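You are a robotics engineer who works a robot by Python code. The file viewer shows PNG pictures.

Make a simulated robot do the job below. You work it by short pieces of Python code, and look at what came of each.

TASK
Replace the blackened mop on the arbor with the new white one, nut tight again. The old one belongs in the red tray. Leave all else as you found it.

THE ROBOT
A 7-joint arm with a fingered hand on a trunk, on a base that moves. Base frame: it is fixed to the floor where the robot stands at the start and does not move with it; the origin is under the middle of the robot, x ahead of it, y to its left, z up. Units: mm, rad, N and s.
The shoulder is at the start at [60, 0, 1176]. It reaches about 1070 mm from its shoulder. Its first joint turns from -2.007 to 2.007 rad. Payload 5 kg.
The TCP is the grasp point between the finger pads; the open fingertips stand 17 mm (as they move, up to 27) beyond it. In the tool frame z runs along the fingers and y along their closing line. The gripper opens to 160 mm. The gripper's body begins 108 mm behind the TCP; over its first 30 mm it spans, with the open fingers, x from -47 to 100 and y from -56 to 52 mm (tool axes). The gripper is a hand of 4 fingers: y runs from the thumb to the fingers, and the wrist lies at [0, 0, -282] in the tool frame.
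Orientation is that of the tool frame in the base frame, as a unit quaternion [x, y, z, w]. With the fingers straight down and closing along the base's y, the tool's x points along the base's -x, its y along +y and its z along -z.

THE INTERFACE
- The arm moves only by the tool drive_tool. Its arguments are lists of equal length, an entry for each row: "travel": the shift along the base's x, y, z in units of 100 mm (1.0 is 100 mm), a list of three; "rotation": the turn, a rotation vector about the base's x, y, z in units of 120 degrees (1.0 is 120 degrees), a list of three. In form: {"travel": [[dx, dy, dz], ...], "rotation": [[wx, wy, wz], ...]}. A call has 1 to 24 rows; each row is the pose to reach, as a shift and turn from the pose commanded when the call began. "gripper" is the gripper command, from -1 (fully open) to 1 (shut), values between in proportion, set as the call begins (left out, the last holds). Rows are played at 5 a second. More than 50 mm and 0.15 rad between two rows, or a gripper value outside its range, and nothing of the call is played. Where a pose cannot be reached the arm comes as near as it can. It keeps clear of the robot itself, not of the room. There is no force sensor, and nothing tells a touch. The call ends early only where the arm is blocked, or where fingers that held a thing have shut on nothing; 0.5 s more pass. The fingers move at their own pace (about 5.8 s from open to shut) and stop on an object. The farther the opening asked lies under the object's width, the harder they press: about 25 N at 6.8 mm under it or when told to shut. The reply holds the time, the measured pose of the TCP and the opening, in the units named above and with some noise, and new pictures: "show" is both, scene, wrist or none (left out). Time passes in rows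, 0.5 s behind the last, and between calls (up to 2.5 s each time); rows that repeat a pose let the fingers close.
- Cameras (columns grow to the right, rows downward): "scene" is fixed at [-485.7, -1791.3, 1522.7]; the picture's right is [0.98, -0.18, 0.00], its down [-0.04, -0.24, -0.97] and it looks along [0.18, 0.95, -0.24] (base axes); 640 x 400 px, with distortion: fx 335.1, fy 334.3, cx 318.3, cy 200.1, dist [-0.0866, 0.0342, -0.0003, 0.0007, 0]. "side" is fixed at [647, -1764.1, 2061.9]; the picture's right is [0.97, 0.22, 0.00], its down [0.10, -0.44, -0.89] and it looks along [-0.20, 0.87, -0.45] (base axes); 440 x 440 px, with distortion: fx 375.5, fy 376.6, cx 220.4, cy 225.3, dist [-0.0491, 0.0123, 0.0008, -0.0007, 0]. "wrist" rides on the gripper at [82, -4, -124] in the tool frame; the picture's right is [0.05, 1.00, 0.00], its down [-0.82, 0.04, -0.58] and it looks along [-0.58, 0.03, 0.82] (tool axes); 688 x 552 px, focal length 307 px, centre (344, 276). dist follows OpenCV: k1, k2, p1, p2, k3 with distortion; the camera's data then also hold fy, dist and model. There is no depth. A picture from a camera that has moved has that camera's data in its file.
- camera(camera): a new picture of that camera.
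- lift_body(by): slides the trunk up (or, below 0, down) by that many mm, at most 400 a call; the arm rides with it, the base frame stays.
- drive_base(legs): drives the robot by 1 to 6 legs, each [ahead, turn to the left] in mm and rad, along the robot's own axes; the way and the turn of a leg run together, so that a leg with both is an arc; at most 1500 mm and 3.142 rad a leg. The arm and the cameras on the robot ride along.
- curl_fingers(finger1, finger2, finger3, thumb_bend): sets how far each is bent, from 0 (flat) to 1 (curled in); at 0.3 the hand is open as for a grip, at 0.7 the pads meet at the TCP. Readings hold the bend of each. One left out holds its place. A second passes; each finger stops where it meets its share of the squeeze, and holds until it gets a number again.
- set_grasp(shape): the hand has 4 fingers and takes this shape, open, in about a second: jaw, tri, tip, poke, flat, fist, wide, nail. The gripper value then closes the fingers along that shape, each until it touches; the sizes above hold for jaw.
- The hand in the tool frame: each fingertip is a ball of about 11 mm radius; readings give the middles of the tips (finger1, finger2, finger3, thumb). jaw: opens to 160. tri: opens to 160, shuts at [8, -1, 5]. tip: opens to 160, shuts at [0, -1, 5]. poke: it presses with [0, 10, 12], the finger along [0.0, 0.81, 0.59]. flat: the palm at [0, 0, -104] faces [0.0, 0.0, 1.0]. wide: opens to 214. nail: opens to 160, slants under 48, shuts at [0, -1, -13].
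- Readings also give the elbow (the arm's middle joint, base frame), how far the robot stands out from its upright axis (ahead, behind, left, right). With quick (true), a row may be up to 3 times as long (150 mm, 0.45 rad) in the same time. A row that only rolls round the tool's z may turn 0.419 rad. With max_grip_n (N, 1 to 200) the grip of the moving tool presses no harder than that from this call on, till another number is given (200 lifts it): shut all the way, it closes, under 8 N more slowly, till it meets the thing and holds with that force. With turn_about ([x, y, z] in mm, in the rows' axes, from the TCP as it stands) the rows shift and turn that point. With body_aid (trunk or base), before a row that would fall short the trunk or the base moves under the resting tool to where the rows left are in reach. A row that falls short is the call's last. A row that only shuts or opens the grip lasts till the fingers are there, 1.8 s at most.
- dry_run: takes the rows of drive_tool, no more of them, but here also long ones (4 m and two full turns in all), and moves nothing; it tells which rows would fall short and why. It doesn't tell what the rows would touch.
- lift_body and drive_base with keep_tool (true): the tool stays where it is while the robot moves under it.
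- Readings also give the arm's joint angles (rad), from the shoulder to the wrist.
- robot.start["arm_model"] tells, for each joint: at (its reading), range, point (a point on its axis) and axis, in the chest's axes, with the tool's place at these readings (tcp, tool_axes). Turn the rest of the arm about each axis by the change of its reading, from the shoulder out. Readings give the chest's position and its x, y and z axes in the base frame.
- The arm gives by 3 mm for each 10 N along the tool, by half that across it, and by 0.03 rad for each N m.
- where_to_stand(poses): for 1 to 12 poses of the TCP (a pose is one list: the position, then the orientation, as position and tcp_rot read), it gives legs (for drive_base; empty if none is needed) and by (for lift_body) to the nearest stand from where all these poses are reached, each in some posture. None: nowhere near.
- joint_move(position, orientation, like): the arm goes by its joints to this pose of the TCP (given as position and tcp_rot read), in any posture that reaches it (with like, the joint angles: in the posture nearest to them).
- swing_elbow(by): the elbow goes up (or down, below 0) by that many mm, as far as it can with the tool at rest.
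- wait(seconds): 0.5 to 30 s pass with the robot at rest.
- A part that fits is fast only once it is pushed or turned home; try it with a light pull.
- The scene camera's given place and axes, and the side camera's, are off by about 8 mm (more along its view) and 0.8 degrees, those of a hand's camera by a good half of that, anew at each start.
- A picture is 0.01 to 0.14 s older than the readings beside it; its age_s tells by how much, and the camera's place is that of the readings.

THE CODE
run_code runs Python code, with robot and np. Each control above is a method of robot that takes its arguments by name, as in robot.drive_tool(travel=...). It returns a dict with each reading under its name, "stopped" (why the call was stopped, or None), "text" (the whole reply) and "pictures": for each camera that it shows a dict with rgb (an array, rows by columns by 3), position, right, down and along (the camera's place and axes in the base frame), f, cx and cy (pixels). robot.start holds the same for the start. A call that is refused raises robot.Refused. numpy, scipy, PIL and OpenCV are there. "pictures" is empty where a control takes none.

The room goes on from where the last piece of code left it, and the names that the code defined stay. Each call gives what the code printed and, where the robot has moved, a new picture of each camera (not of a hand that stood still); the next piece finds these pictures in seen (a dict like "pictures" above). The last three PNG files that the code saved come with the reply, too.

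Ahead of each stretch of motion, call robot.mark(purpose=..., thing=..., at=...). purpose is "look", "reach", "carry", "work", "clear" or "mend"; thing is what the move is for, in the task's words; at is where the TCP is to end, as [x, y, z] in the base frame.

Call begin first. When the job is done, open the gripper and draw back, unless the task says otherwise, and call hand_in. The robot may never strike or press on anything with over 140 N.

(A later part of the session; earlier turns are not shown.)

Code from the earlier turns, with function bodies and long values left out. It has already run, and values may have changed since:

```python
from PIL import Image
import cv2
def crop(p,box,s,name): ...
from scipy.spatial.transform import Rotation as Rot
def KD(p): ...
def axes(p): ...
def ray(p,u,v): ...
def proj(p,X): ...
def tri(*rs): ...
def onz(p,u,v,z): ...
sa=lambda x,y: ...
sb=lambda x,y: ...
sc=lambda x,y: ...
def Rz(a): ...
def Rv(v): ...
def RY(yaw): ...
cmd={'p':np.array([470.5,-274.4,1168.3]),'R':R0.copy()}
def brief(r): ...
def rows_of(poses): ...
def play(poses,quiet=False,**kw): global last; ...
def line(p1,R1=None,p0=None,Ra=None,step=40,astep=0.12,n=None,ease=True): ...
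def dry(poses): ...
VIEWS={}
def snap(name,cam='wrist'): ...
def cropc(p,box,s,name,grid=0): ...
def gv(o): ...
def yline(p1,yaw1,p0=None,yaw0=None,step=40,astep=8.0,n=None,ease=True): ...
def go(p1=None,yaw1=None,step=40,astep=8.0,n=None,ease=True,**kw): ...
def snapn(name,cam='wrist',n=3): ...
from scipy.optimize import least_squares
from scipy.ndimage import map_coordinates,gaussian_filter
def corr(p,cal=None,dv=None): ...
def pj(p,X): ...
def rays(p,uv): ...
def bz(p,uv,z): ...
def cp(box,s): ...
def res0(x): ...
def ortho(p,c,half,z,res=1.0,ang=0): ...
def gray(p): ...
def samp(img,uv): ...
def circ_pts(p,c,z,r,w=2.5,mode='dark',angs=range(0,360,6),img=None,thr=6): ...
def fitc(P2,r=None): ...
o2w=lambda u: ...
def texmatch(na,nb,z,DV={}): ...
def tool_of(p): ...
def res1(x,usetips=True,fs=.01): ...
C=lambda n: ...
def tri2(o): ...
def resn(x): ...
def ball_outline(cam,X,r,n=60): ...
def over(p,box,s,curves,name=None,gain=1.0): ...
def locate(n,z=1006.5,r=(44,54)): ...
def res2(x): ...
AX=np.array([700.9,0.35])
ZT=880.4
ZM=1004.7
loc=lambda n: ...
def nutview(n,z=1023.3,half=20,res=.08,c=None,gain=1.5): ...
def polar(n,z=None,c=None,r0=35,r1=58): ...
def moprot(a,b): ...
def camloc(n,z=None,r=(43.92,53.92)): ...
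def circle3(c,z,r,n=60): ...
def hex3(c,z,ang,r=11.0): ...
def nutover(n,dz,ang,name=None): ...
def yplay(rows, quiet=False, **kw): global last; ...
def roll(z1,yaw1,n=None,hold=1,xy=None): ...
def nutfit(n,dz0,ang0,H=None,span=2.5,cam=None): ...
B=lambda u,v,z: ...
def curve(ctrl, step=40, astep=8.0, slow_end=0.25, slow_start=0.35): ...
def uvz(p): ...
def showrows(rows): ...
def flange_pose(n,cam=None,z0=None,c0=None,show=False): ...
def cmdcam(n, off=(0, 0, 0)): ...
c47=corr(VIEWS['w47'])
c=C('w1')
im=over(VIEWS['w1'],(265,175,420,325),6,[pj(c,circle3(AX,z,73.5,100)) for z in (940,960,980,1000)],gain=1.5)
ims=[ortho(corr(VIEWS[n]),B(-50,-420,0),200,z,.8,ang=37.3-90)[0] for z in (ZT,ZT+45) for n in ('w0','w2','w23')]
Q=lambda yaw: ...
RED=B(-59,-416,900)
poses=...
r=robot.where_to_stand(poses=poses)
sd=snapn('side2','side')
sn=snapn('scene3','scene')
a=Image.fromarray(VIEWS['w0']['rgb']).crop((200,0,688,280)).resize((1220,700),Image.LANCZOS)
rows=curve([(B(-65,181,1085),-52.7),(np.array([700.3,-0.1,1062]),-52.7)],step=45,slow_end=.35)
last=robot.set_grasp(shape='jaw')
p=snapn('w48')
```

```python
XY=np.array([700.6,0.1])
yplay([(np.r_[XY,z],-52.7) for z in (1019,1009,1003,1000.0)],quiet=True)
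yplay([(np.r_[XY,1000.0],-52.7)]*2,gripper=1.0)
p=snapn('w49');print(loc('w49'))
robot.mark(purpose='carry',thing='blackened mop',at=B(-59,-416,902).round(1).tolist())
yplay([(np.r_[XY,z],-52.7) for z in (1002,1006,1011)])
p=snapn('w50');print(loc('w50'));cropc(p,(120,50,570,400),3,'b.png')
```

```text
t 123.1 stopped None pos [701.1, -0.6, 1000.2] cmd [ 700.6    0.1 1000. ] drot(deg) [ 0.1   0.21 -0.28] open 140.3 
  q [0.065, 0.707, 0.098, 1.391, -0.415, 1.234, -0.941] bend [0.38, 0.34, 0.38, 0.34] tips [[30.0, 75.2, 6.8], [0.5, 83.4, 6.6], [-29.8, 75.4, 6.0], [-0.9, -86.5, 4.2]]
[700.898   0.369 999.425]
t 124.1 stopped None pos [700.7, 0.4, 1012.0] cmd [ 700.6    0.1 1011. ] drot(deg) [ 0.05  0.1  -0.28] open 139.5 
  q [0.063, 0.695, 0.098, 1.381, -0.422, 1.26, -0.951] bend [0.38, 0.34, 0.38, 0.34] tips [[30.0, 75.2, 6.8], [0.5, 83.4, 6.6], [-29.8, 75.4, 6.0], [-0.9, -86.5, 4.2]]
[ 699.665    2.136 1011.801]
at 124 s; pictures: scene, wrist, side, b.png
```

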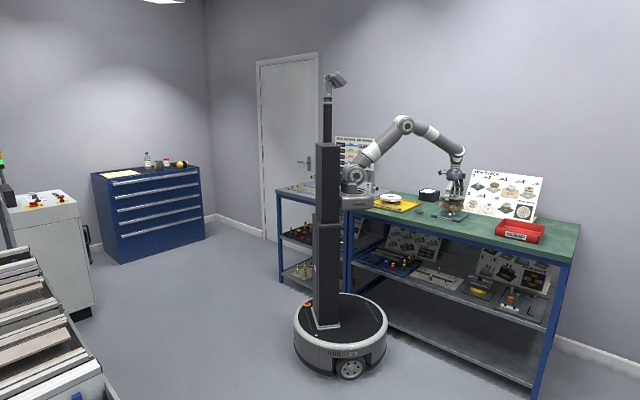

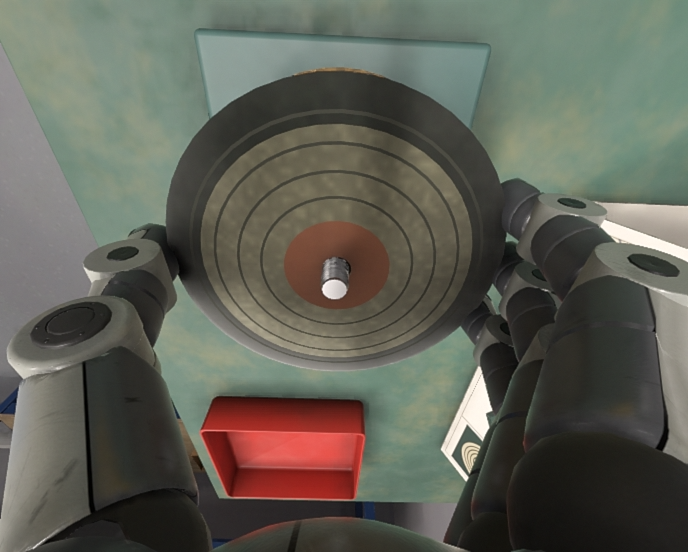

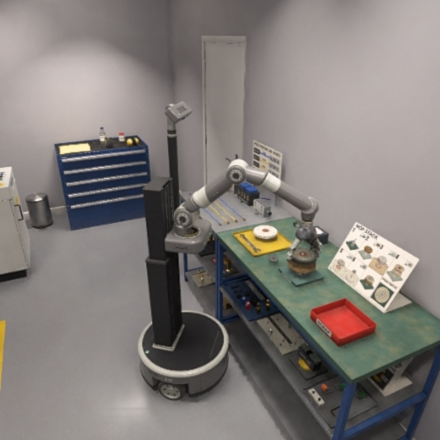

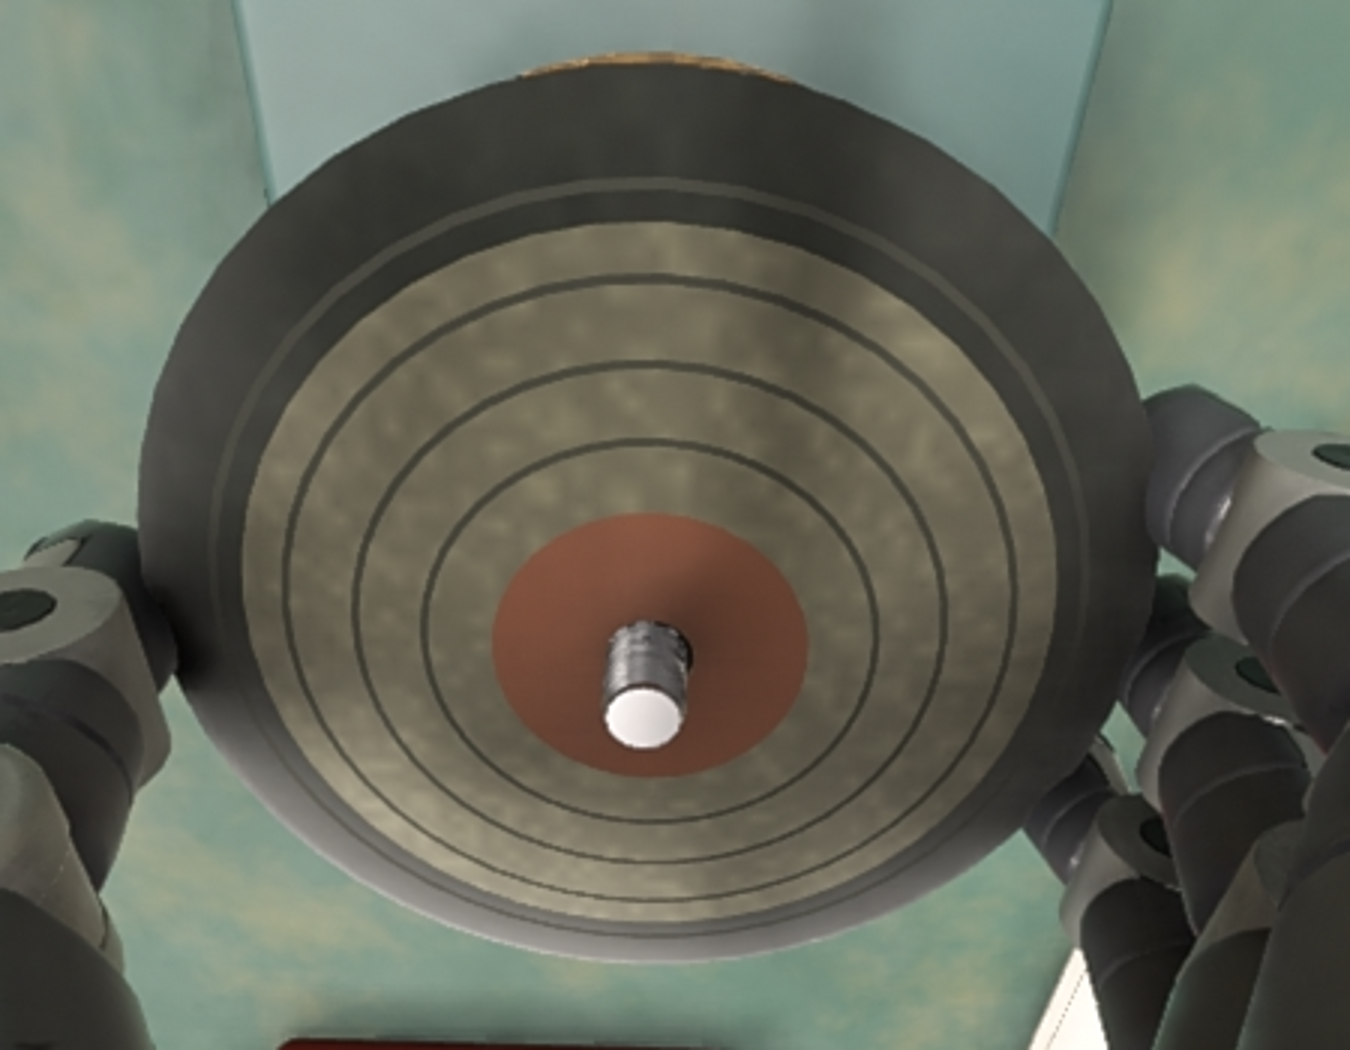

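```python
yplay([(np.r_[XY+[-.2,-.2],z],-52.7) for z in (1017,1026,1036,1047,1060,1075,1085)])
p=snapn('w51');Image.fromarray(p['rgb']).save('a.png')
assert last['stopped'] is None and last['opening']>130
last=robot.drive_base(legs=[[-60,-0.925],[320,0],[0,0.56]],keep_tool=True);print(last['text'])
p=snapn('w52')
```

```text
t 125.9 stopped None pos [699.8, 0.3, 1084.9] cmd [ 700.4   -0.1 1085. ] drot(deg) [ 0.05  0.1  -0.28] open 139.5 
  q [0.059, 0.625, 0.093, 1.302, -0.475, 1.443, -1.025] bend [0.38, 0.34, 0.38, 0.34] tips [[30.0, 75.2, 6.8], [0.5, 83.4, 6.6], [-29.8, 75.4, 6.0], [-0.9, -86.5, 4.2]]
time_s: 145.6
position: [698.9, 2.1, 1084.6]
tcp_rot: [0.444, 0.896, -0.001, -0.003]
opening: 137.9
shape: jaw
bend: [0.38, 0.34, 0.38, 0.34]
fingertips: [[30.3, 73.8, 7.2], [-0.6, 82.1, 7.9], [-29.9, 73.8, 6.3], [0.0, -86.9, 3.7]]
joint angles: [-0.641, 0.433, 0.232, 1.621, -0.469, 1.3, -0.473]
elbow: [384.1, -187.2, 1506.6]
trunk travel left (down, up): [-784.0, 206.0]
robot x, y, heading: [141.1, -225.5, -0.354]
stands out: [529.0, 302.0, 513.0, 345.0]
chest position: [141.9, -226.8, 1174.8]
chest axes: [[0.9363, -0.3511, -0.0001], [0.3511, 0.9363, -0.0003], [0.0002, 0.0002, 1.0]]
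at 146 s; pictures: scene, wrist, side, a.png
```

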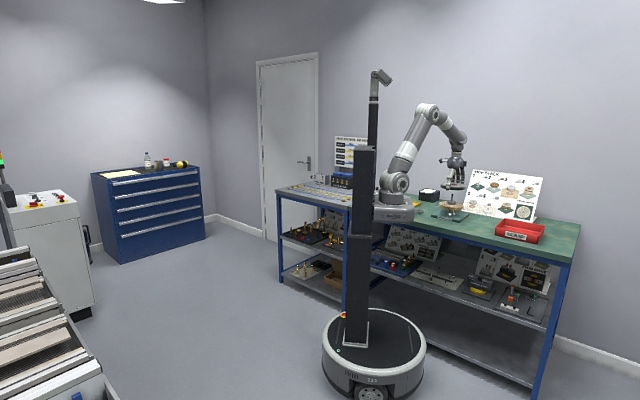

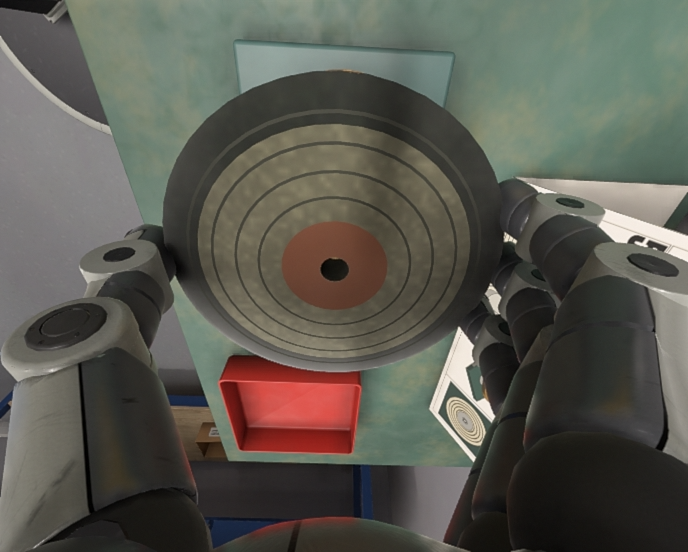

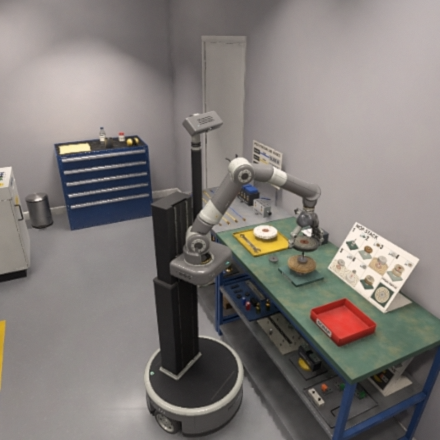

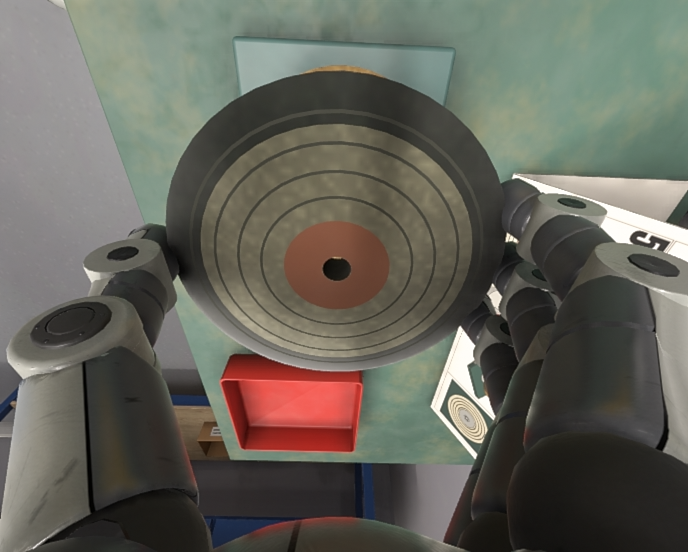

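```python
cmd['p']=np.array([699.0,1.8,1084.8]);cmd['R']=Rot.from_quat(last['tcp_rot']).as_matrix()
RT=B(-59,-416,0)[:2]+10*np.array([-0.991,0.134])
robot.mark(purpose='carry',thing='blackened mop',at=[*RT.round(1).tolist(),901])
rows=curve([(np.r_[RT,1085],-97.7),(np.r_[RT,962],-97.7)],step=45,slow_end=.3);showrows(rows)
dry([(p,RY(y)) for p,y in rows]+[(np.r_[RT,900],RY(-97.7))])
play([(p,RY(y)) for p,y in rows]);cmd['yaw']=-97.7
p=snapn('w53');c=corr(p)
def sq(u,v,h,z):
    V_=[B(u+a*h,v+b*h,z) for a,b in ((1,1),(1,-1),(-1,-1),(-1,1),(1,1))];return np.vstack([np.linspace(V_[i],V_[i+1],40) for i in range(4)])
over(p,(0,0,688,552),2,[np.zeros((1,2)),pj(c,sq(-59,-416,103,925))],'a.png');
```

```text
13 [(-3, -12, 1085, -54), (-8, -42, 1084, -58), (-14, -84, 1083, -62), (-21, -126, 1081, -67), (-28, -169, 1078, -71), (-35, -211, 1073, -76), (-41, -252, 1067, -81), (-48, -294, 1058, -85), (-54, -334, 1045, -89), (-60, -371, 1025, -94), (-64, -398, 998, -97), (-66, -408, 975, -98), (-66, -409, 962, -98)]
every row is in reach
fingertips at the last pose, as now bent (base frame): [[974.0, -345.0, 893.0], [978.0, -376.0, 893.0], [966.0, -404.0, 894.0], [810.0, -354.0, 896.0]]
t 148.7 stopped None pos [895.9, -365.4, 962.0] cmd [ 896.1 -365.   962. ] drot(deg) [-0.01 -0.16  0.16] open 137.8 
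  q [-0.202, 0.935, -0.019, 1.072, -0.358, 1.333, -0.417] bend [0.38, 0.34, 0.38, 0.34] tips [[30.3, 73.8, 7.2], [-0.6, 82.1, 7.9], [-29.9, 73.8, 6.3], [0.0, -86.9, 3.7]]
at 149 s; pictures: scene, wrist, side, a.png
```

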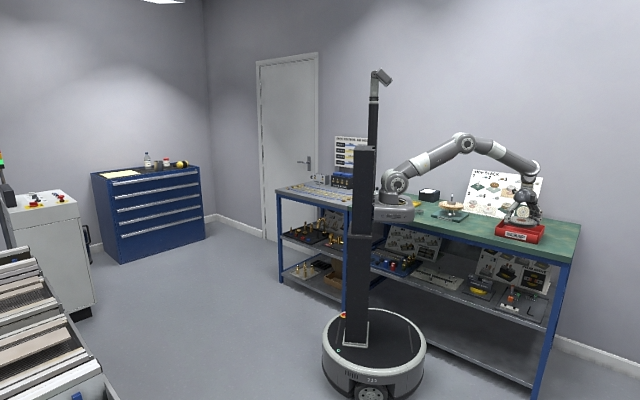

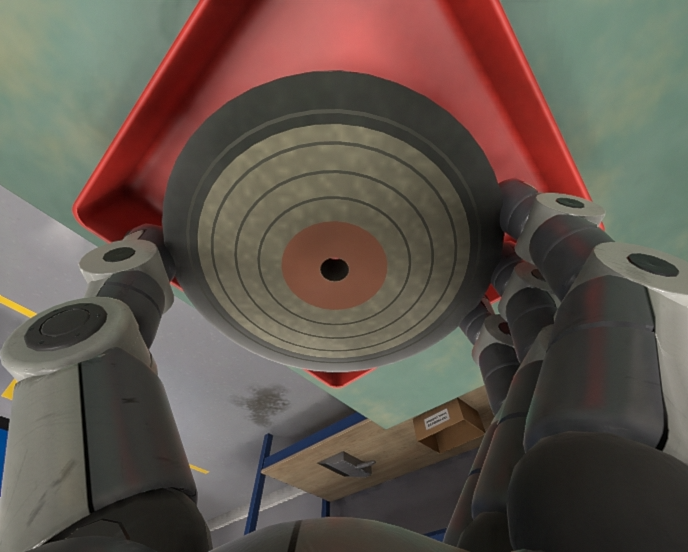

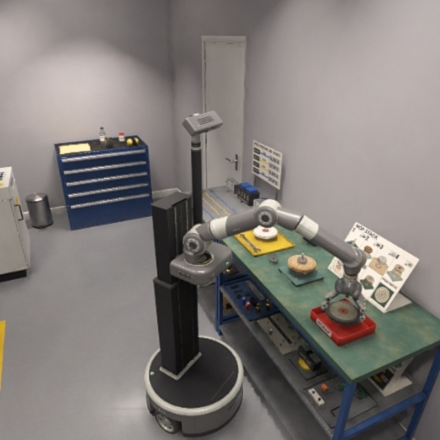

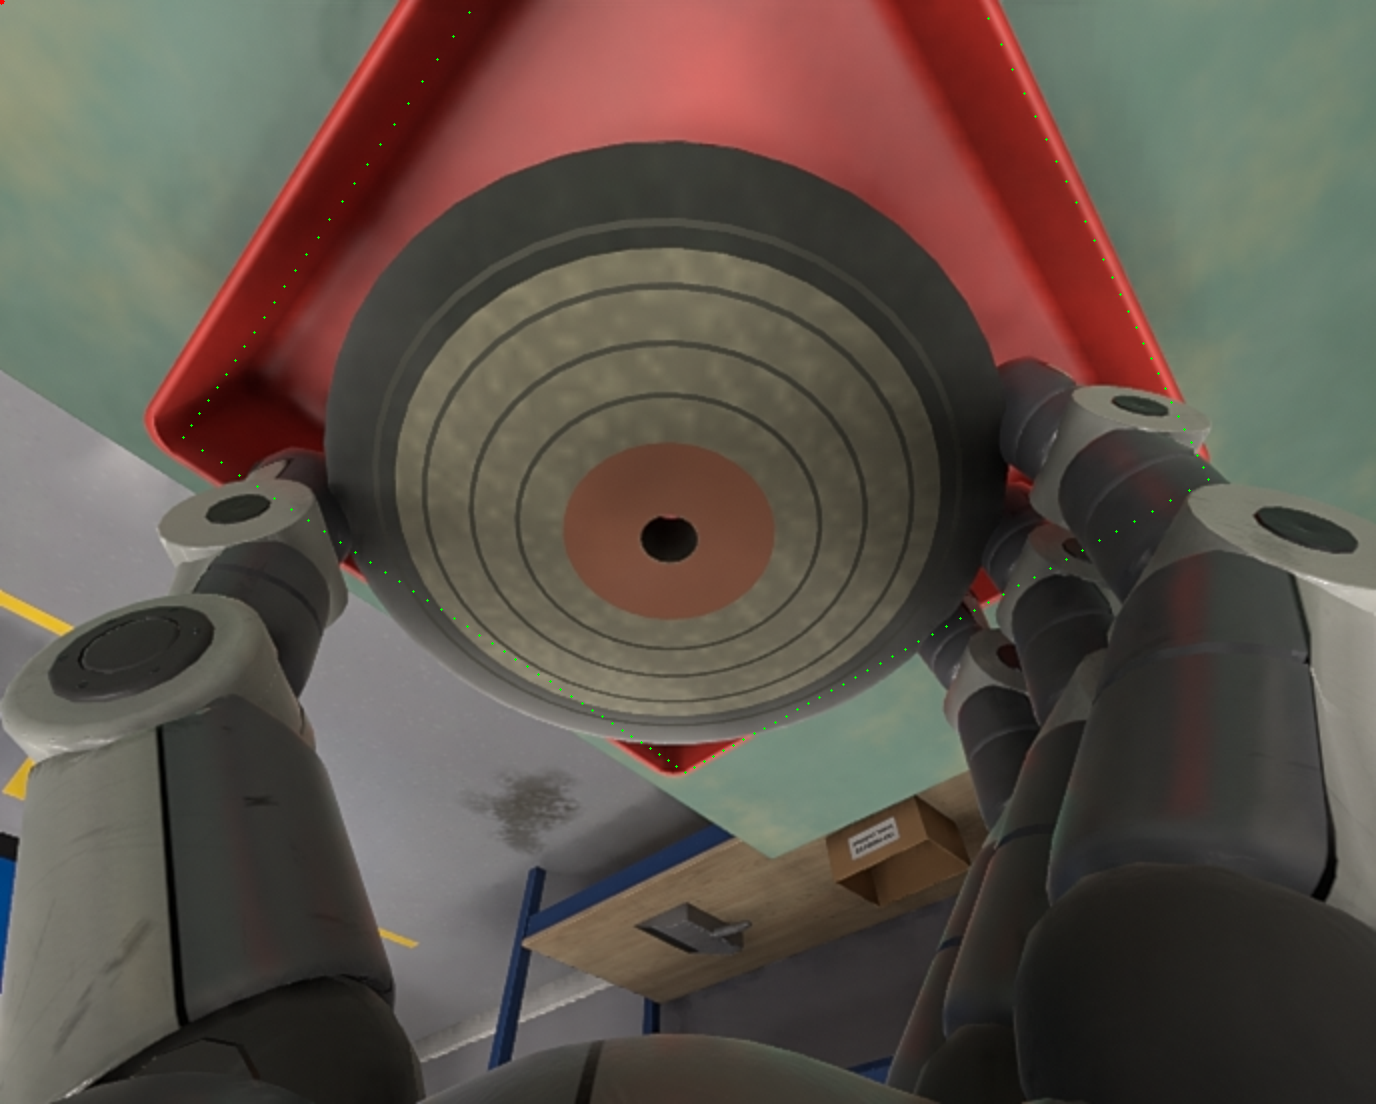

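```python
for z in (925,930,935):
    print(z,[uvz(q)[:2].round() for q in bz(c,np.array([(410,0),(160,405),(992,0),(1175,395),(160,445),(615,740),(745,738),(985,603)])/2,z)])
    print('   w23',[uvz(q)[:2].round() for q in bz(corr(VIEWS['w23']),[(290,386),(290,457),(225,420),(360,420)],z)])
```

```text
925 [array([ -37., -304.]), array([-157., -305.]), array([  46., -380.]), array([  45., -486.]), array([-169., -310.]), array([-169., -485.]), array([-129., -519.]), array([ -26., -519.])]
   w23 [array([ -62., -311.]), array([ -75., -527.]), array([-173., -407.]), array([  46., -396.])]
930 [array([ -36., -306.]), array([-152., -307.]), array([  44., -379.]), array([  44., -482.]), array([-164., -311.]), array([-164., -481.]), array([-126., -514.]), array([ -25., -514.])]
   w23 [array([ -61., -304.]), array([ -74., -516.]), array([-170., -398.]), array([  45., -387.])]
935 [array([ -35., -308.]), array([-148., -308.]), array([  42., -378.]), array([  42., -478.]), array([-159., -313.]), array([-159., -477.]), array([-122., -509.]), array([ -25., -508.])]
   w23 [array([ -60., -297.]), array([ -72., -505.]), array([-167., -389.]), array([  44., -378.])]
at 149 s; pictures: none, as the robot has not moved
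```

```python
RT=B(-60,-410.5,0)[:2]+10*np.array([-0.991,0.134])
yplay([(np.r_[RT,z],-97.7) for z in (950,932,917,908,903,900.5)])
p=snapn('w54');Image.fromarray(p['rgb']).save('a.png')
robot.mark(purpose='clear',thing='blackened mop',at=[*RT.round(1).tolist(),965])
yplay([(np.r_[RT,z],-97.7) for z in (900.5,905,918,940,965)],gripper=gv(158))
p=snapn('w55')
```

```text
t 150.2 stopped None pos [893.2, -360.0, 900.1] cmd [ 892.  -361.2  900.5] drot(deg) [ 0.05 -0.41  0.16] open 137.8 
  q [-0.202, 0.997, -0.009, 1.117, -0.319, 1.199, -0.363] bend [0.38, 0.34, 0.38, 0.34] tips [[30.3, 73.8, 7.2], [-0.6, 82.1, 7.9], [-29.9, 73.8, 6.3], [0.0, -86.9, 3.7]]
t 152.5 stopped None pos [893.2, -361.2, 965.0] cmd [ 892.  -361.2  965. ] drot(deg) [-0.01 -0.16  0.32] open 159.0 
  q [-0.208, 0.92, -0.019, 1.091, -0.358, 1.333, -0.414] bend [0.31, 0.3, 0.3, 0.3] tips [[30.4, 89.5, 6.1], [0.1, 90.1, 6.8], [-29.5, 90.7, 5.6], [-0.1, -92.1, 3.4]]
at 152 s; pictures: scene, wrist, side, a.png
```

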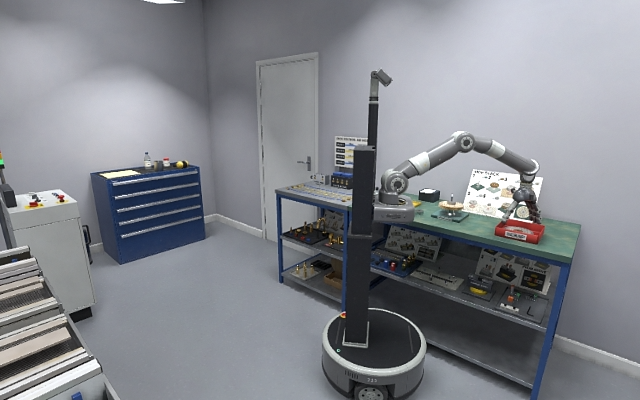

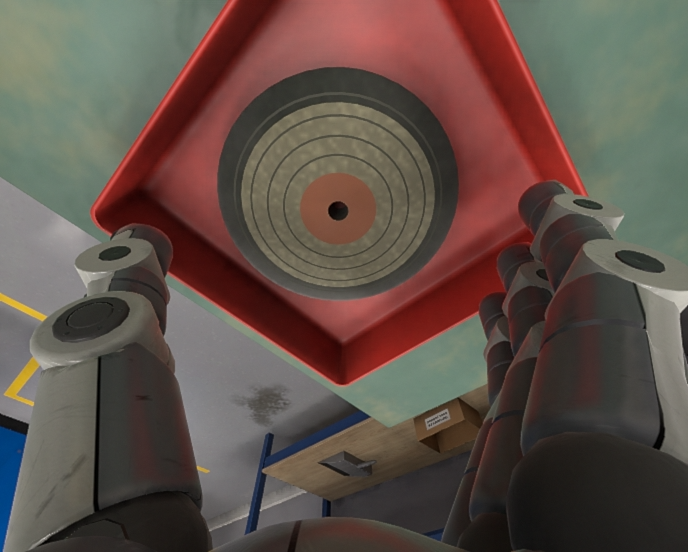

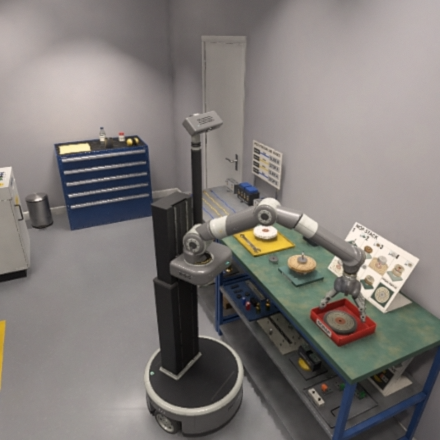

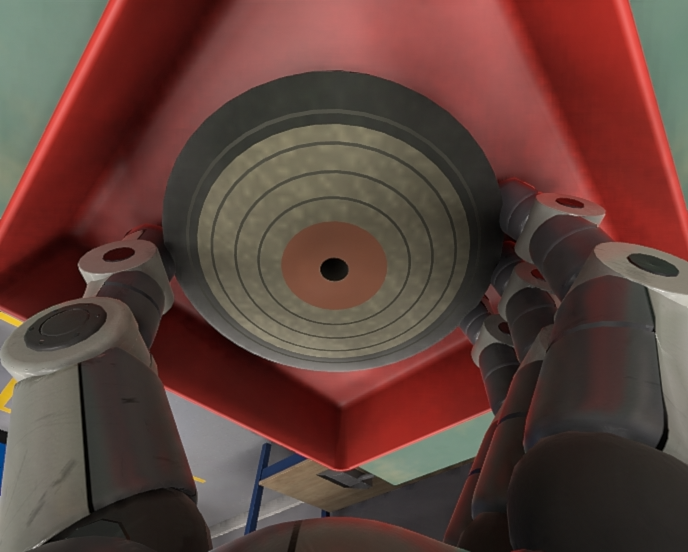

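```python
WM=B(38.3,438.4,935.8)
robot.mark(purpose='reach',thing='new white mop',at=[*WM[:2].round(1).tolist(),931])
rows=curve([(np.r_[RT,1075],-97.7),(B(-15,-120,1085),-62),(np.array([700.6,0.2,1062]),-52.7)],step=46,slow_end=.35);showrows(rows)
yplay(rows,gripper=-1.0)
p=snapn('w56');cropc(p,(220,60,460,300),4,'a.png');Image.fromarray(p['rgb']).save('c.png')
rows=curve([(B(15,200,1075),-52.7),(np.r_[WM[:2],1050],-52.7),(np.r_[WM[:2],975],-52.7)],step=46,slow_end=.35);showrows(rows)
yplay(rows)
p=snapn('w57');cropc(p,(170,40,520,350),3.5,'b.png')
```

```text
13 [(-67, -403, 980, -98), (-66, -396, 1009, -97), (-61, -373, 1044, -94), (-55, -337, 1066, -89), (-47, -297, 1077, -84), (-40, -255, 1080, -79), (-32, -212, 1081, -74), (-25, -170, 1080, -69), (-18, -128, 1078, -64), (-12, -86, 1075, -60), (-6, -44, 1069, -56), (-2, -15, 1065, -54), (0, 0, 1062, -53)]
t 155.5 stopped None pos [701.2, -1.1, 1062.2] cmd [ 700.6    0.2 1062. ] drot(deg) [-0.41 -0.31  0.24] open 159.8 
  q [-0.639, 0.452, 0.234, 1.655, -0.468, 1.232, -0.438] bend [0.3, 0.29, 0.3, 0.27] tips [[30.3, 90.0, 6.4], [0.0, 91.3, 6.4], [-30.4, 90.7, 5.8], [0.1, -92.4, 4.2]]
13 [(1, 15, 1063, -53), (3, 46, 1065, -53), (7, 89, 1067, -53), (10, 133, 1068, -53), (14, 176, 1069, -53), (18, 220, 1068, -53), (21, 263, 1067, -53), (25, 307, 1064, -53), (30, 350, 1058, -53), (34, 391, 1045, -53), (37, 425, 1018, -53), (38, 437, 990, -53), (38, 438, 975, -53)]
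t 158.6 stopped None pos [465.8, 372.4, 973.8] cmd [465.7 372.3 975. ] drot(deg) [0.15 0.05 0.08] open 159.8 
  q [-1.339, 0.852, 0.312, 1.236, -0.621, 1.288, 0.3] bend [0.3, 0.29, 0.3, 0.27] tips [[30.3, 90.0, 6.4], [0.0, 91.3, 6.4], [-30.4, 90.7, 5.8], [0.1, -92.4, 4.2]]
at 159 s; pictures: scene, wrist, side, a.png, c.png, b.png
```

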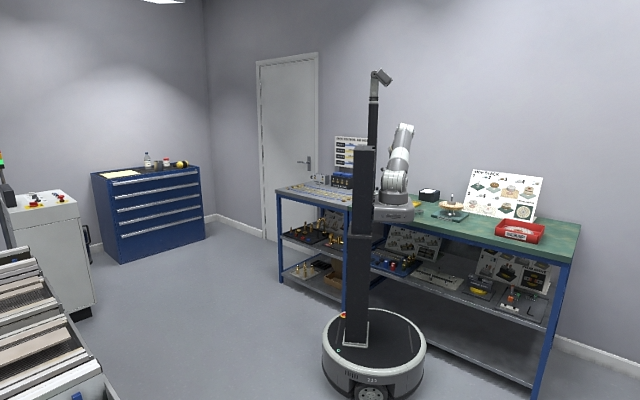

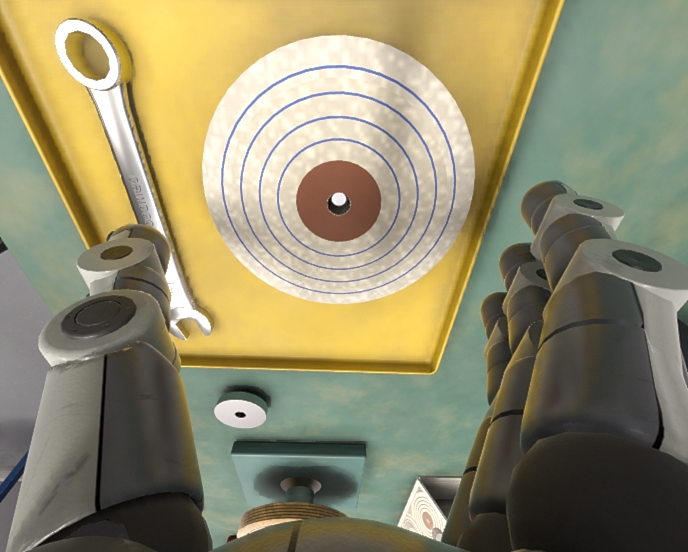

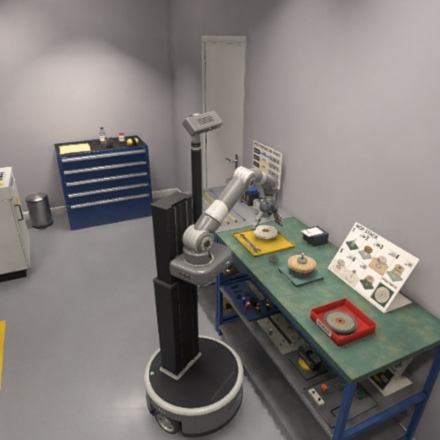

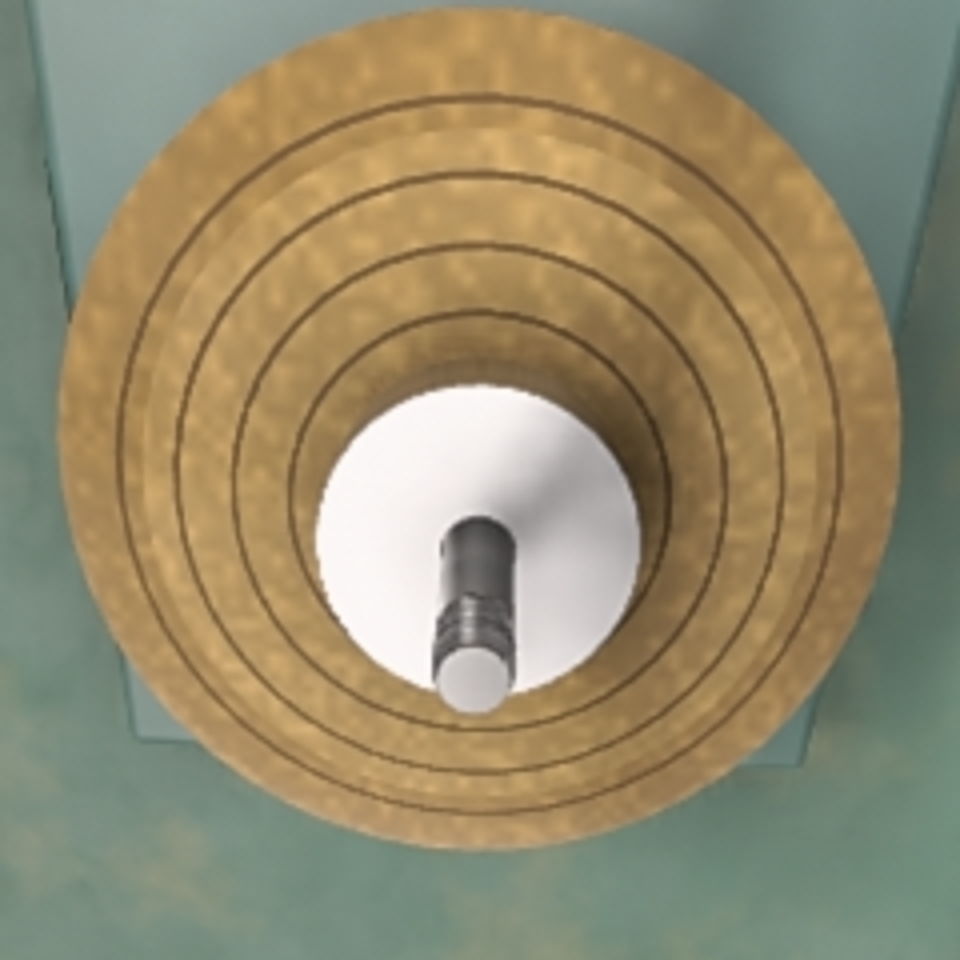

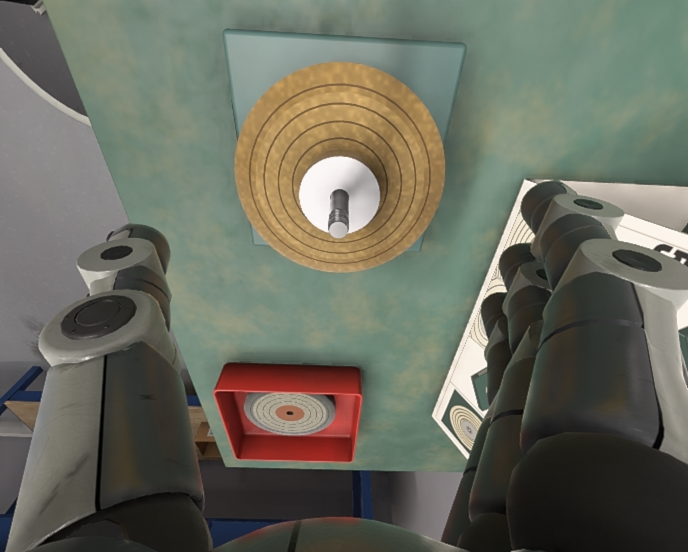

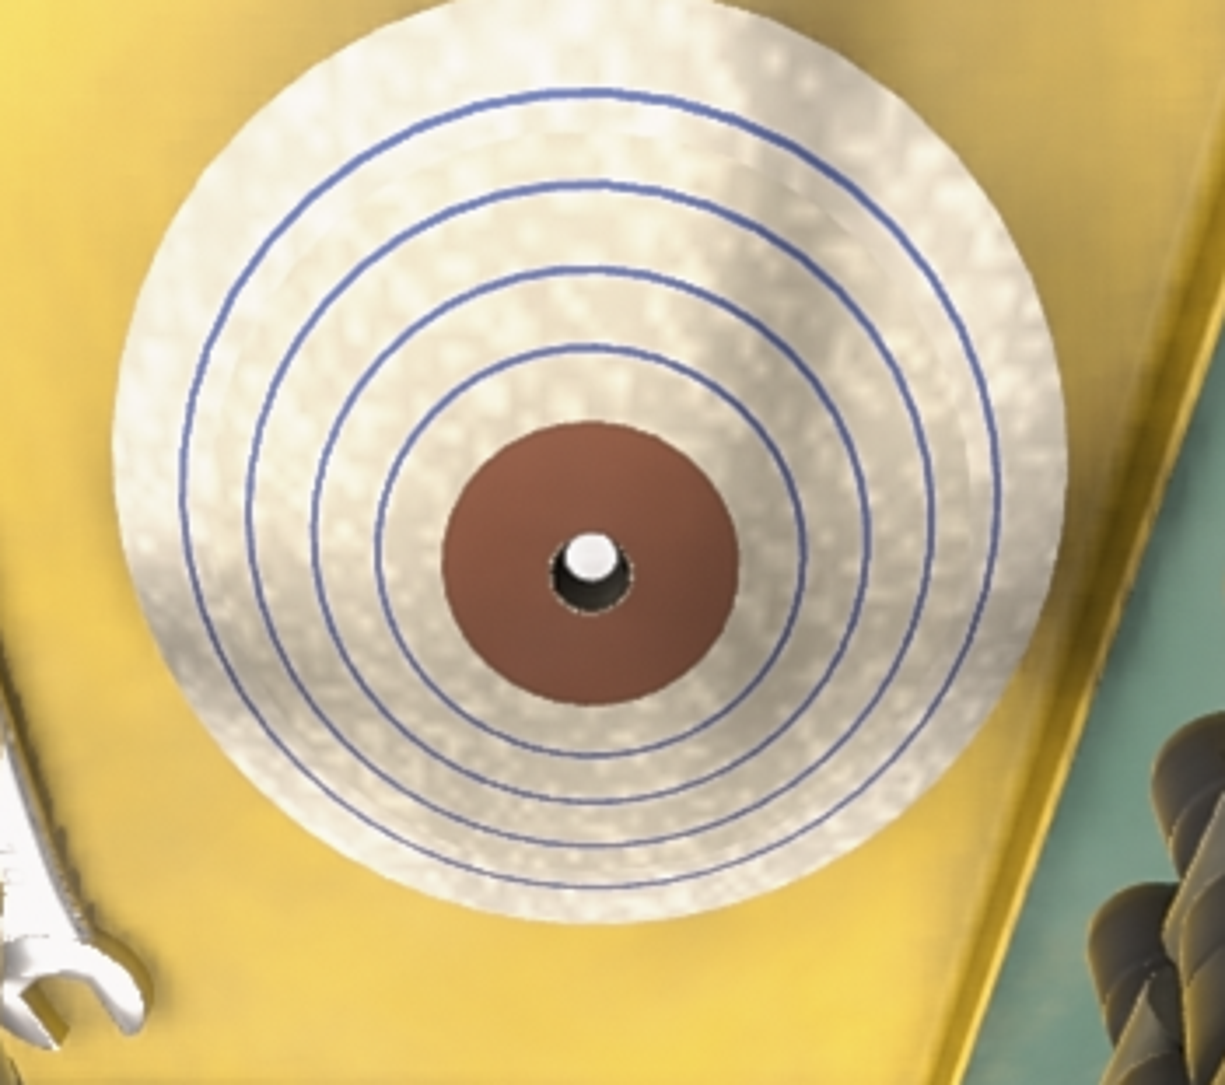

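```python
RINGS=np.array([33.92,43.92,53.92,63.92])
def ringfit(n,X0,radii=RINGS,ch=0,thr=15):
    # pose of a mop's top face, in the frame of the commanded pose
    p=cmdcam(n);img=p['rgb'][...,ch].astype(float);X=np.array(X0,float)
    for it,w in enumerate((4.5,3,2)):
        UV=[circ_pts(p,X[:2],X[2],r,w=w,img=img,angs=range(0,360,4),thr=thr) for r in radii]
        def res(x):
            nn=Rv(np.radians([x[3],x[4],0]))[:,2];o=[]
            for uv,r in zip(UV,radii):
                if len(uv)==0: continue
                d=rays(p,uv);P=p['position']+d*(((x[:3]-p['position'])@nn)/(d@nn))[:,None];o.append(np.linalg.norm(P-x[:3],axis=1)-r)
            return np.concatenate(o)
        s=least_squares(res,np.r_[X,0,0],loss='soft_l1',f_scale=.15);s=least_squares(res,s.x,loss='cauchy',f_scale=.15);X=s.x[:3]
    return s.x,len(s.fun),np.median(abs(s.fun)).round(3)
for n,X in (('w23',[*AX,ZM]),('w27',[*AX,ZM]),('w48',[*AX,ZM]),('w49',[*AX,ZM]),('w51',[700.4,0,1090])):
    print(n,ringfit(n,X,RINGS[:3],thr=6))
print('w55',ringfit('w55',[*RT,903],RINGS[:3],thr=6))
print('w56',ringfit('w56',[*AX,964.7]));print('w57',ringfit('w57',WM),WM)
c56=cp((220,60),4);print(bz(cmdcam('w56'),c56(475,680),1030.9),bz(corr(VIEWS['w56']),c56(475,680),1030.9))
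c48=cp((170,50),3);print(bz(cmdcam('w48'),c48(507,652),1030.9),bz(corr(VIEWS['w48']),c48(507,652),1030.9))
```

```text
w23 (array([ 699.669,   -0.002, 1004.214,    0.081,   -0.083]), 257, np.float64(0.047))
w27 (array([ 700.576,   -0.107, 1004.408,    0.07 ,   -0.002]), 191, np.float64(0.03))
w48 (array([ 701.245,    0.31 , 1005.031,    0.084,   -0.112]), 270, np.float64(0.033))
w49 (array([ 700.636,    0.143, 1005.296,   -0.013,   -0.104]), 270, np.float64(0.051))
w51 (array([ 700.417,   -0.036, 1090.332,   -0.139,   -0.129]), 270, np.float64(0.04))
w55 (array([ 891.567, -360.997,  904.749,    0.012,    0.087]), 270, np.float64(0.024))
w56 (array([699.36 ,   1.975, 966.528,   0.38 ,   0.255]), 338, np.float64(0.04))
w57 (array([464.648, 374.13 , 934.929,   1.601,   1.306]), 143, np.float64(0.6)) [465.701 372.295 935.8  ]
[[ 699.797    1.73  1030.9  ]] [[ 700.795    1.296 1030.9  ]]
[[ 701.314    0.251 1030.9  ]] [[ 701.137    0.748 1030.9  ]]
at 159 s; pictures: none, as the robot has not moved
```

```python
p=cmdcam('w57');c57=cp((170,40),3.5);c0=bz(p,c57(591,574),935.8)[0];print(c0)
img=p['rgb'][...,0].astype(float)
for r in RINGS:
    uv=circ_pts(p,c0[:2],935.8,r,w=4,img=img,thr=15);print(len(uv),fitc(bz(p,uv,935.8))[0])
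print(ringfit('w57',c0))
uv=circ_pts(p,c0[:2],935.8,74,w=4,img=p['rgb'][...,2].astype(float),mode='down');print(len(uv),fitc(bz(p,uv,935.8))[0])
```

```text
[457.433 382.861 935.8  ]
60 [457.51  382.706  33.161]
60 [457.508 382.676  42.905]
60 [457.487 382.724  52.644]
60 [457.496 382.719  62.408]
(array([458.442, 381.471, 931.946,  -0.025,   0.016]), 360, np.float64(0.018))
60 [457.028 383.281  72.345]
at 159 s; pictures: none, as the robot has not moved
```

```python
WX=np.array([458.4,381.5])
robot.mark(purpose='reach',thing='new white mop',at=[458.4,381.5,926.5])
yplay([(np.r_[WX+[2,-2.5],968],-52.7)]+[(np.r_[WX,z],-52.7) for z in (958,946,936,930,926.5)],quiet=True)
yplay([(np.r_[WX,926.5],-52.7)]*2,gripper=1.0)
p=snapn('w58');print(ringfit('w58',[*WX,932]))
robot.mark(purpose='carry',thing='new white mop',at=[699.7,1.7,1000])
yplay([(np.r_[WX,z],-52.7) for z in (929,935,944,956,972)])
p=snapn('w59');print(ringfit('w59',[*WX,977.5]))
```

```text
t 162.2 stopped None pos [459.9, 380.7, 926.3] cmd [458.4 381.5 926.5] drot(deg) [0.1  0.21 0.08] open 143.9 
  q [-1.358, 0.925, 0.305, 1.227, -0.614, 1.211, 0.349] bend [0.38, 0.34, 0.38, 0.32] tips [[30.2, 74.7, 5.8], [-0.6, 83.6, 8.0], [-29.7, 73.7, 6.9], [-0.6, -86.9, 5.6]]
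(array([457.723, 381.856, 931.167,   0.078,  -0.258]), 360, np.float64(0.041))
t 163.7 stopped None pos [459.2, 382.5, 972.1] cmd [458.4 381.5 972. ] drot(deg) [0.15 0.05 0.08] open 141.4 
  q [-1.358, 0.866, 0.309, 1.211, -0.623, 1.297, 0.307] bend [0.38, 0.34, 0.38, 0.33] tips [[30.2, 74.7, 5.8], [-0.6, 83.6, 8.0], [-29.7, 73.7, 6.9], [0.4, -86.8, 5.6]]
(array([457.681, 381.843, 976.912,  -0.039,  -0.064]), 360, np.float64(0.026))
at 164 s; pictures: scene, wrist, side
```

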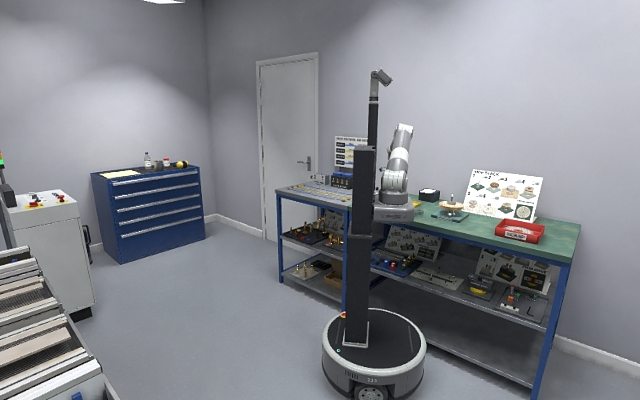

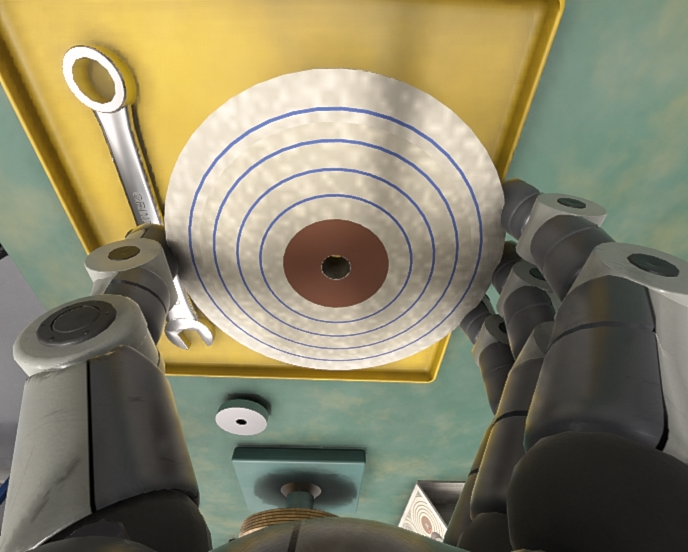

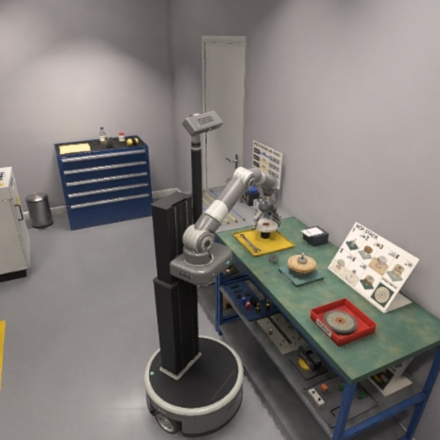

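```python
rows=curve([(np.r_[WX,1060],-52.7),(B(15,200,1085),-52.7),(np.array([700.4,1.4,1085]),-52.7),(np.array([700.4,1.4,1053]),-52.7)],step=44,slow_end=.25);showrows(rows)
yplay(rows)
p=snapn('w60');m60=ringfit('w60',[699.7,1.7,1058]);print(m60)
def moved(cam,x,c):
    Rn=Rv(np.radians(x[3:6]));q=dict(cam);q.update(position=c+Rn@(cam['position']-c)+x[:3],right=Rn@cam['right'],down=Rn@cam['down'],along=Rn@cam['along']);return q
def patchmatch(pa,pb,X,nrm=(0,0,1),h=12,w=7,res=1.0,feat=None):
    nrm=np.array(nrm,float);a=np.cross(nrm,[0,1,0.]);a/=np.linalg.norm(a);b=np.cross(nrm,a)
    def get(p,k):
        g=np.arange(-k,k+1)*res;I,J=np.meshgrid(g,g);uv=pj(p,X+I.reshape(-1,1)*a+J.reshape(-1,1)*b)
        if uv.min()<0 or uv[:,0].max()>687 or uv[:,1].max()>551: return None
        uv=uv.reshape(2*k+1,2*k+1,2).astype(np.float32);return cv2.remap(p['rgb'].astype(np.float32),uv[...,0],uv[...,1],cv2.INTER_CUBIC)
    A,Bb=get(pa,h),get(pb,h+w)
    if A is None or Bb is None: return None
    if feat: 
        A,Bb=feat(A),feat(Bb)
        if A is None or Bb is None: return None
    c=cv2.matchTemplate(Bb,A,cv2.TM_CCOEFF_NORMED);j,i=np.unravel_index(c.argmax(),c.shape)
    if c.max()<.88 or not(0<i<2*w and 0<j<2*w): return None
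    dx=i-w+.5*(c[j,i-1]-c[j,i+1])/(c[j,i-1]-2*c[j,i]+c[j,i+1]);dy=j-w+.5*(c[j-1,i]-c[j+1,i])/(c[j-1,i]-2*c[j,i]+c[j+1,i])
    return pj(pb,X+res*(dx*a+dy*b))[0]
def greenfeat(f):
    if ((f[...,1]>f[...,2]+5)&(f[...,1]>f[...,0]-8)&(f[...,1]>75)&(f[...,0]<200)).mean()<.999: return None
    return gaussian_filter(np.log(f[...,0])-.5*np.log(f[...,1])-.5*np.log(f[...,2]),.8).astype(np.float32)
def relpose(na,nb,extra=[],camA=None):
    pa=cmdcam(na) if camA is None else camA;pb0=cmdcam(nb);x=np.zeros(6);c=VIEWS[nb]['cmdp']
    G=[(u,v) for u in range(20,680,22) for v in range(20,470,22)]
    for it in range(2):
        pb=moved(pb0,x,c);Xs=[];Us=[];Ws=[]
        for X in bz(pa,G,ZT):
            u=patchmatch(pa,pb,X,h=13,w=5,res=1.6,feat=greenfeat)
            if u is not None: Xs.append(X);Us.append(u);Ws.append(1)
        for uv,z in extra:
            X=bz(pa,uv,z)[0];u=patchmatch(pa,pb,X,h=14,w=12,res=.7)
            if u is not None: Xs.append(X);Us.append(u);Ws.append(3)
        Xs,Us,Ws=np.array(Xs),np.array(Us),np.array(Ws)
        s=least_squares(lambda x:np.r_[((pj(moved(pb0,x,c),Xs)-Us)*Ws[:,None]).ravel()/.4,x[3:]/.3],x,loss='cauchy');x=s.x
    return x,np.sqrt(np.diag(np.linalg.inv(s.jac.T@s.jac))),len(Xs),(Ws>1).sum(),np.median(abs(s.fun))
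EX=[((225,31),901),((465,44),901),((526,180),890),((216,388),929),((233,458),929),((354,460),929),((433,412),890),((226,466),ZT)]
print(relpose('w56','w60',EX))
```

```text
15 [(38, 449, 986, -53), (37, 441, 1014, -53), (35, 414, 1045, -53), (31, 377, 1062, -53), (28, 337, 1071, -53), (24, 296, 1075, -53), (20, 255, 1079, -53), (17, 214, 1081, -53), (13, 173, 1083, -53), (10, 132, 1085, -53), (7, 91, 1085, -53), (4, 50, 1082, -53), (2, 20, 1075, -53), (0, 4, 1063, -53), (0, 1, 1053, -53)]
t 167.2 stopped None pos [701.6, 2.0, 1051.9] cmd [ 700.4    1.4 1053. ] drot(deg) [-0.15 -0.05  0.08] open 140.6 
  q [-0.641, 0.469, 0.234, 1.656, -0.459, 1.213, -0.431] bend [0.38, 0.34, 0.38, 0.33] tips [[29.9, 74.0, 7.2], [-0.6, 83.6, 8.0], [-29.7, 73.7, 6.9], [0.4, -86.8, 5.6]]
(array([ 699.38 ,    1.53 , 1058.201,   -0.093,    0.174]), 360, np.float64(0.035))
(array([ 0.82 ,  1.715, -1.121,  0.245,  0.34 , -0.094]), array([0.118, 0.11 , 0.112, 0.021, 0.028, 0.015]), 42, np.int64(6), np.float64(0.16413705479436658))
at 167 s; pictures: scene, wrist, side
```

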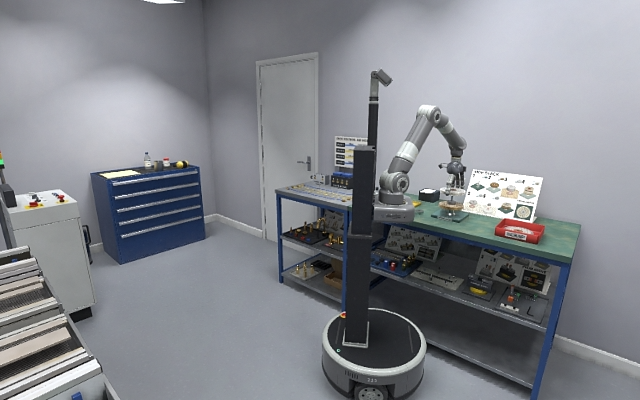

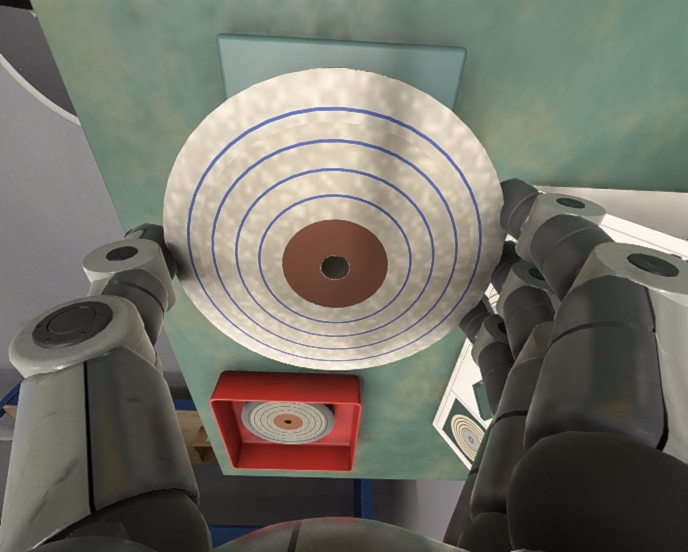

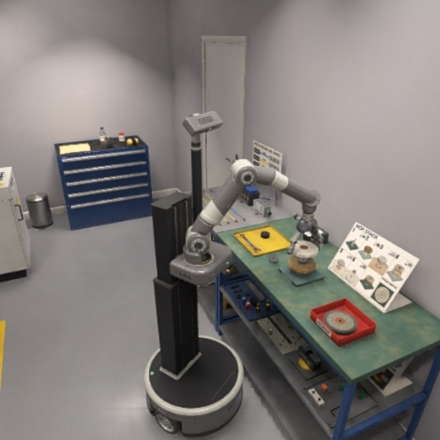

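```python
ST=np.array([699.75,1.65,1030.8])
def bore_err(n):
    c=VIEWS[n]['cmdp'];m=ringfit(n,c+[-.9,.2,5.1])[0];x=relpose('w56',n,EX)
    b=m[:3]-20*Rv(np.radians([m[3],m[4],0]))[:,2];b=c+Rv(np.radians(x[0][3:]))@(b-c)+x[0][:3]
    print('in hand',(m-np.r_[c,0,0]).round(2),'pose',x[0].round(2),x[2:],'bore-stud',(b-ST).round(2));return b-ST
bore_err('w60')
yplay([([700.1,-0.2,1050.5],-52.7),([700.1,-0.2,1048.5],-52.7)])
snapn('w61');e=bore_err('w61')
```

```text
in hand [-1.02  0.13  5.19 -0.1   0.17] pose [ 0.82  1.72 -1.12  0.25  0.34 -0.09] (42, np.int64(6), np.float64(0.16413705479436658)) bore-stud [0.31 1.62 6.28]
t 167.8 stopped None pos [700.9, -0.1, 1049.2] cmd [ 700.1   -0.2 1048.5] drot(deg) [-0.15 -0.05  0.08] open 140.6 
  q [-0.639, 0.471, 0.234, 1.665, -0.456, 1.199, -0.428] bend [0.38, 0.34, 0.38, 0.33] tips [[29.9, 74.0, 7.2], [-0.6, 83.6, 8.0], [-29.7, 73.7, 6.9], [0.4, -86.8, 5.6]]
in hand [-1.02  0.13  5.2  -0.09  0.18] pose [ 0.73  1.11 -0.29  0.26  0.23 -0.08] (36, np.int64(5), np.float64(0.19820333643608024)) bore-stud [-0.06 -0.58  2.61]
at 168 s; pictures: scene, wrist, side
```

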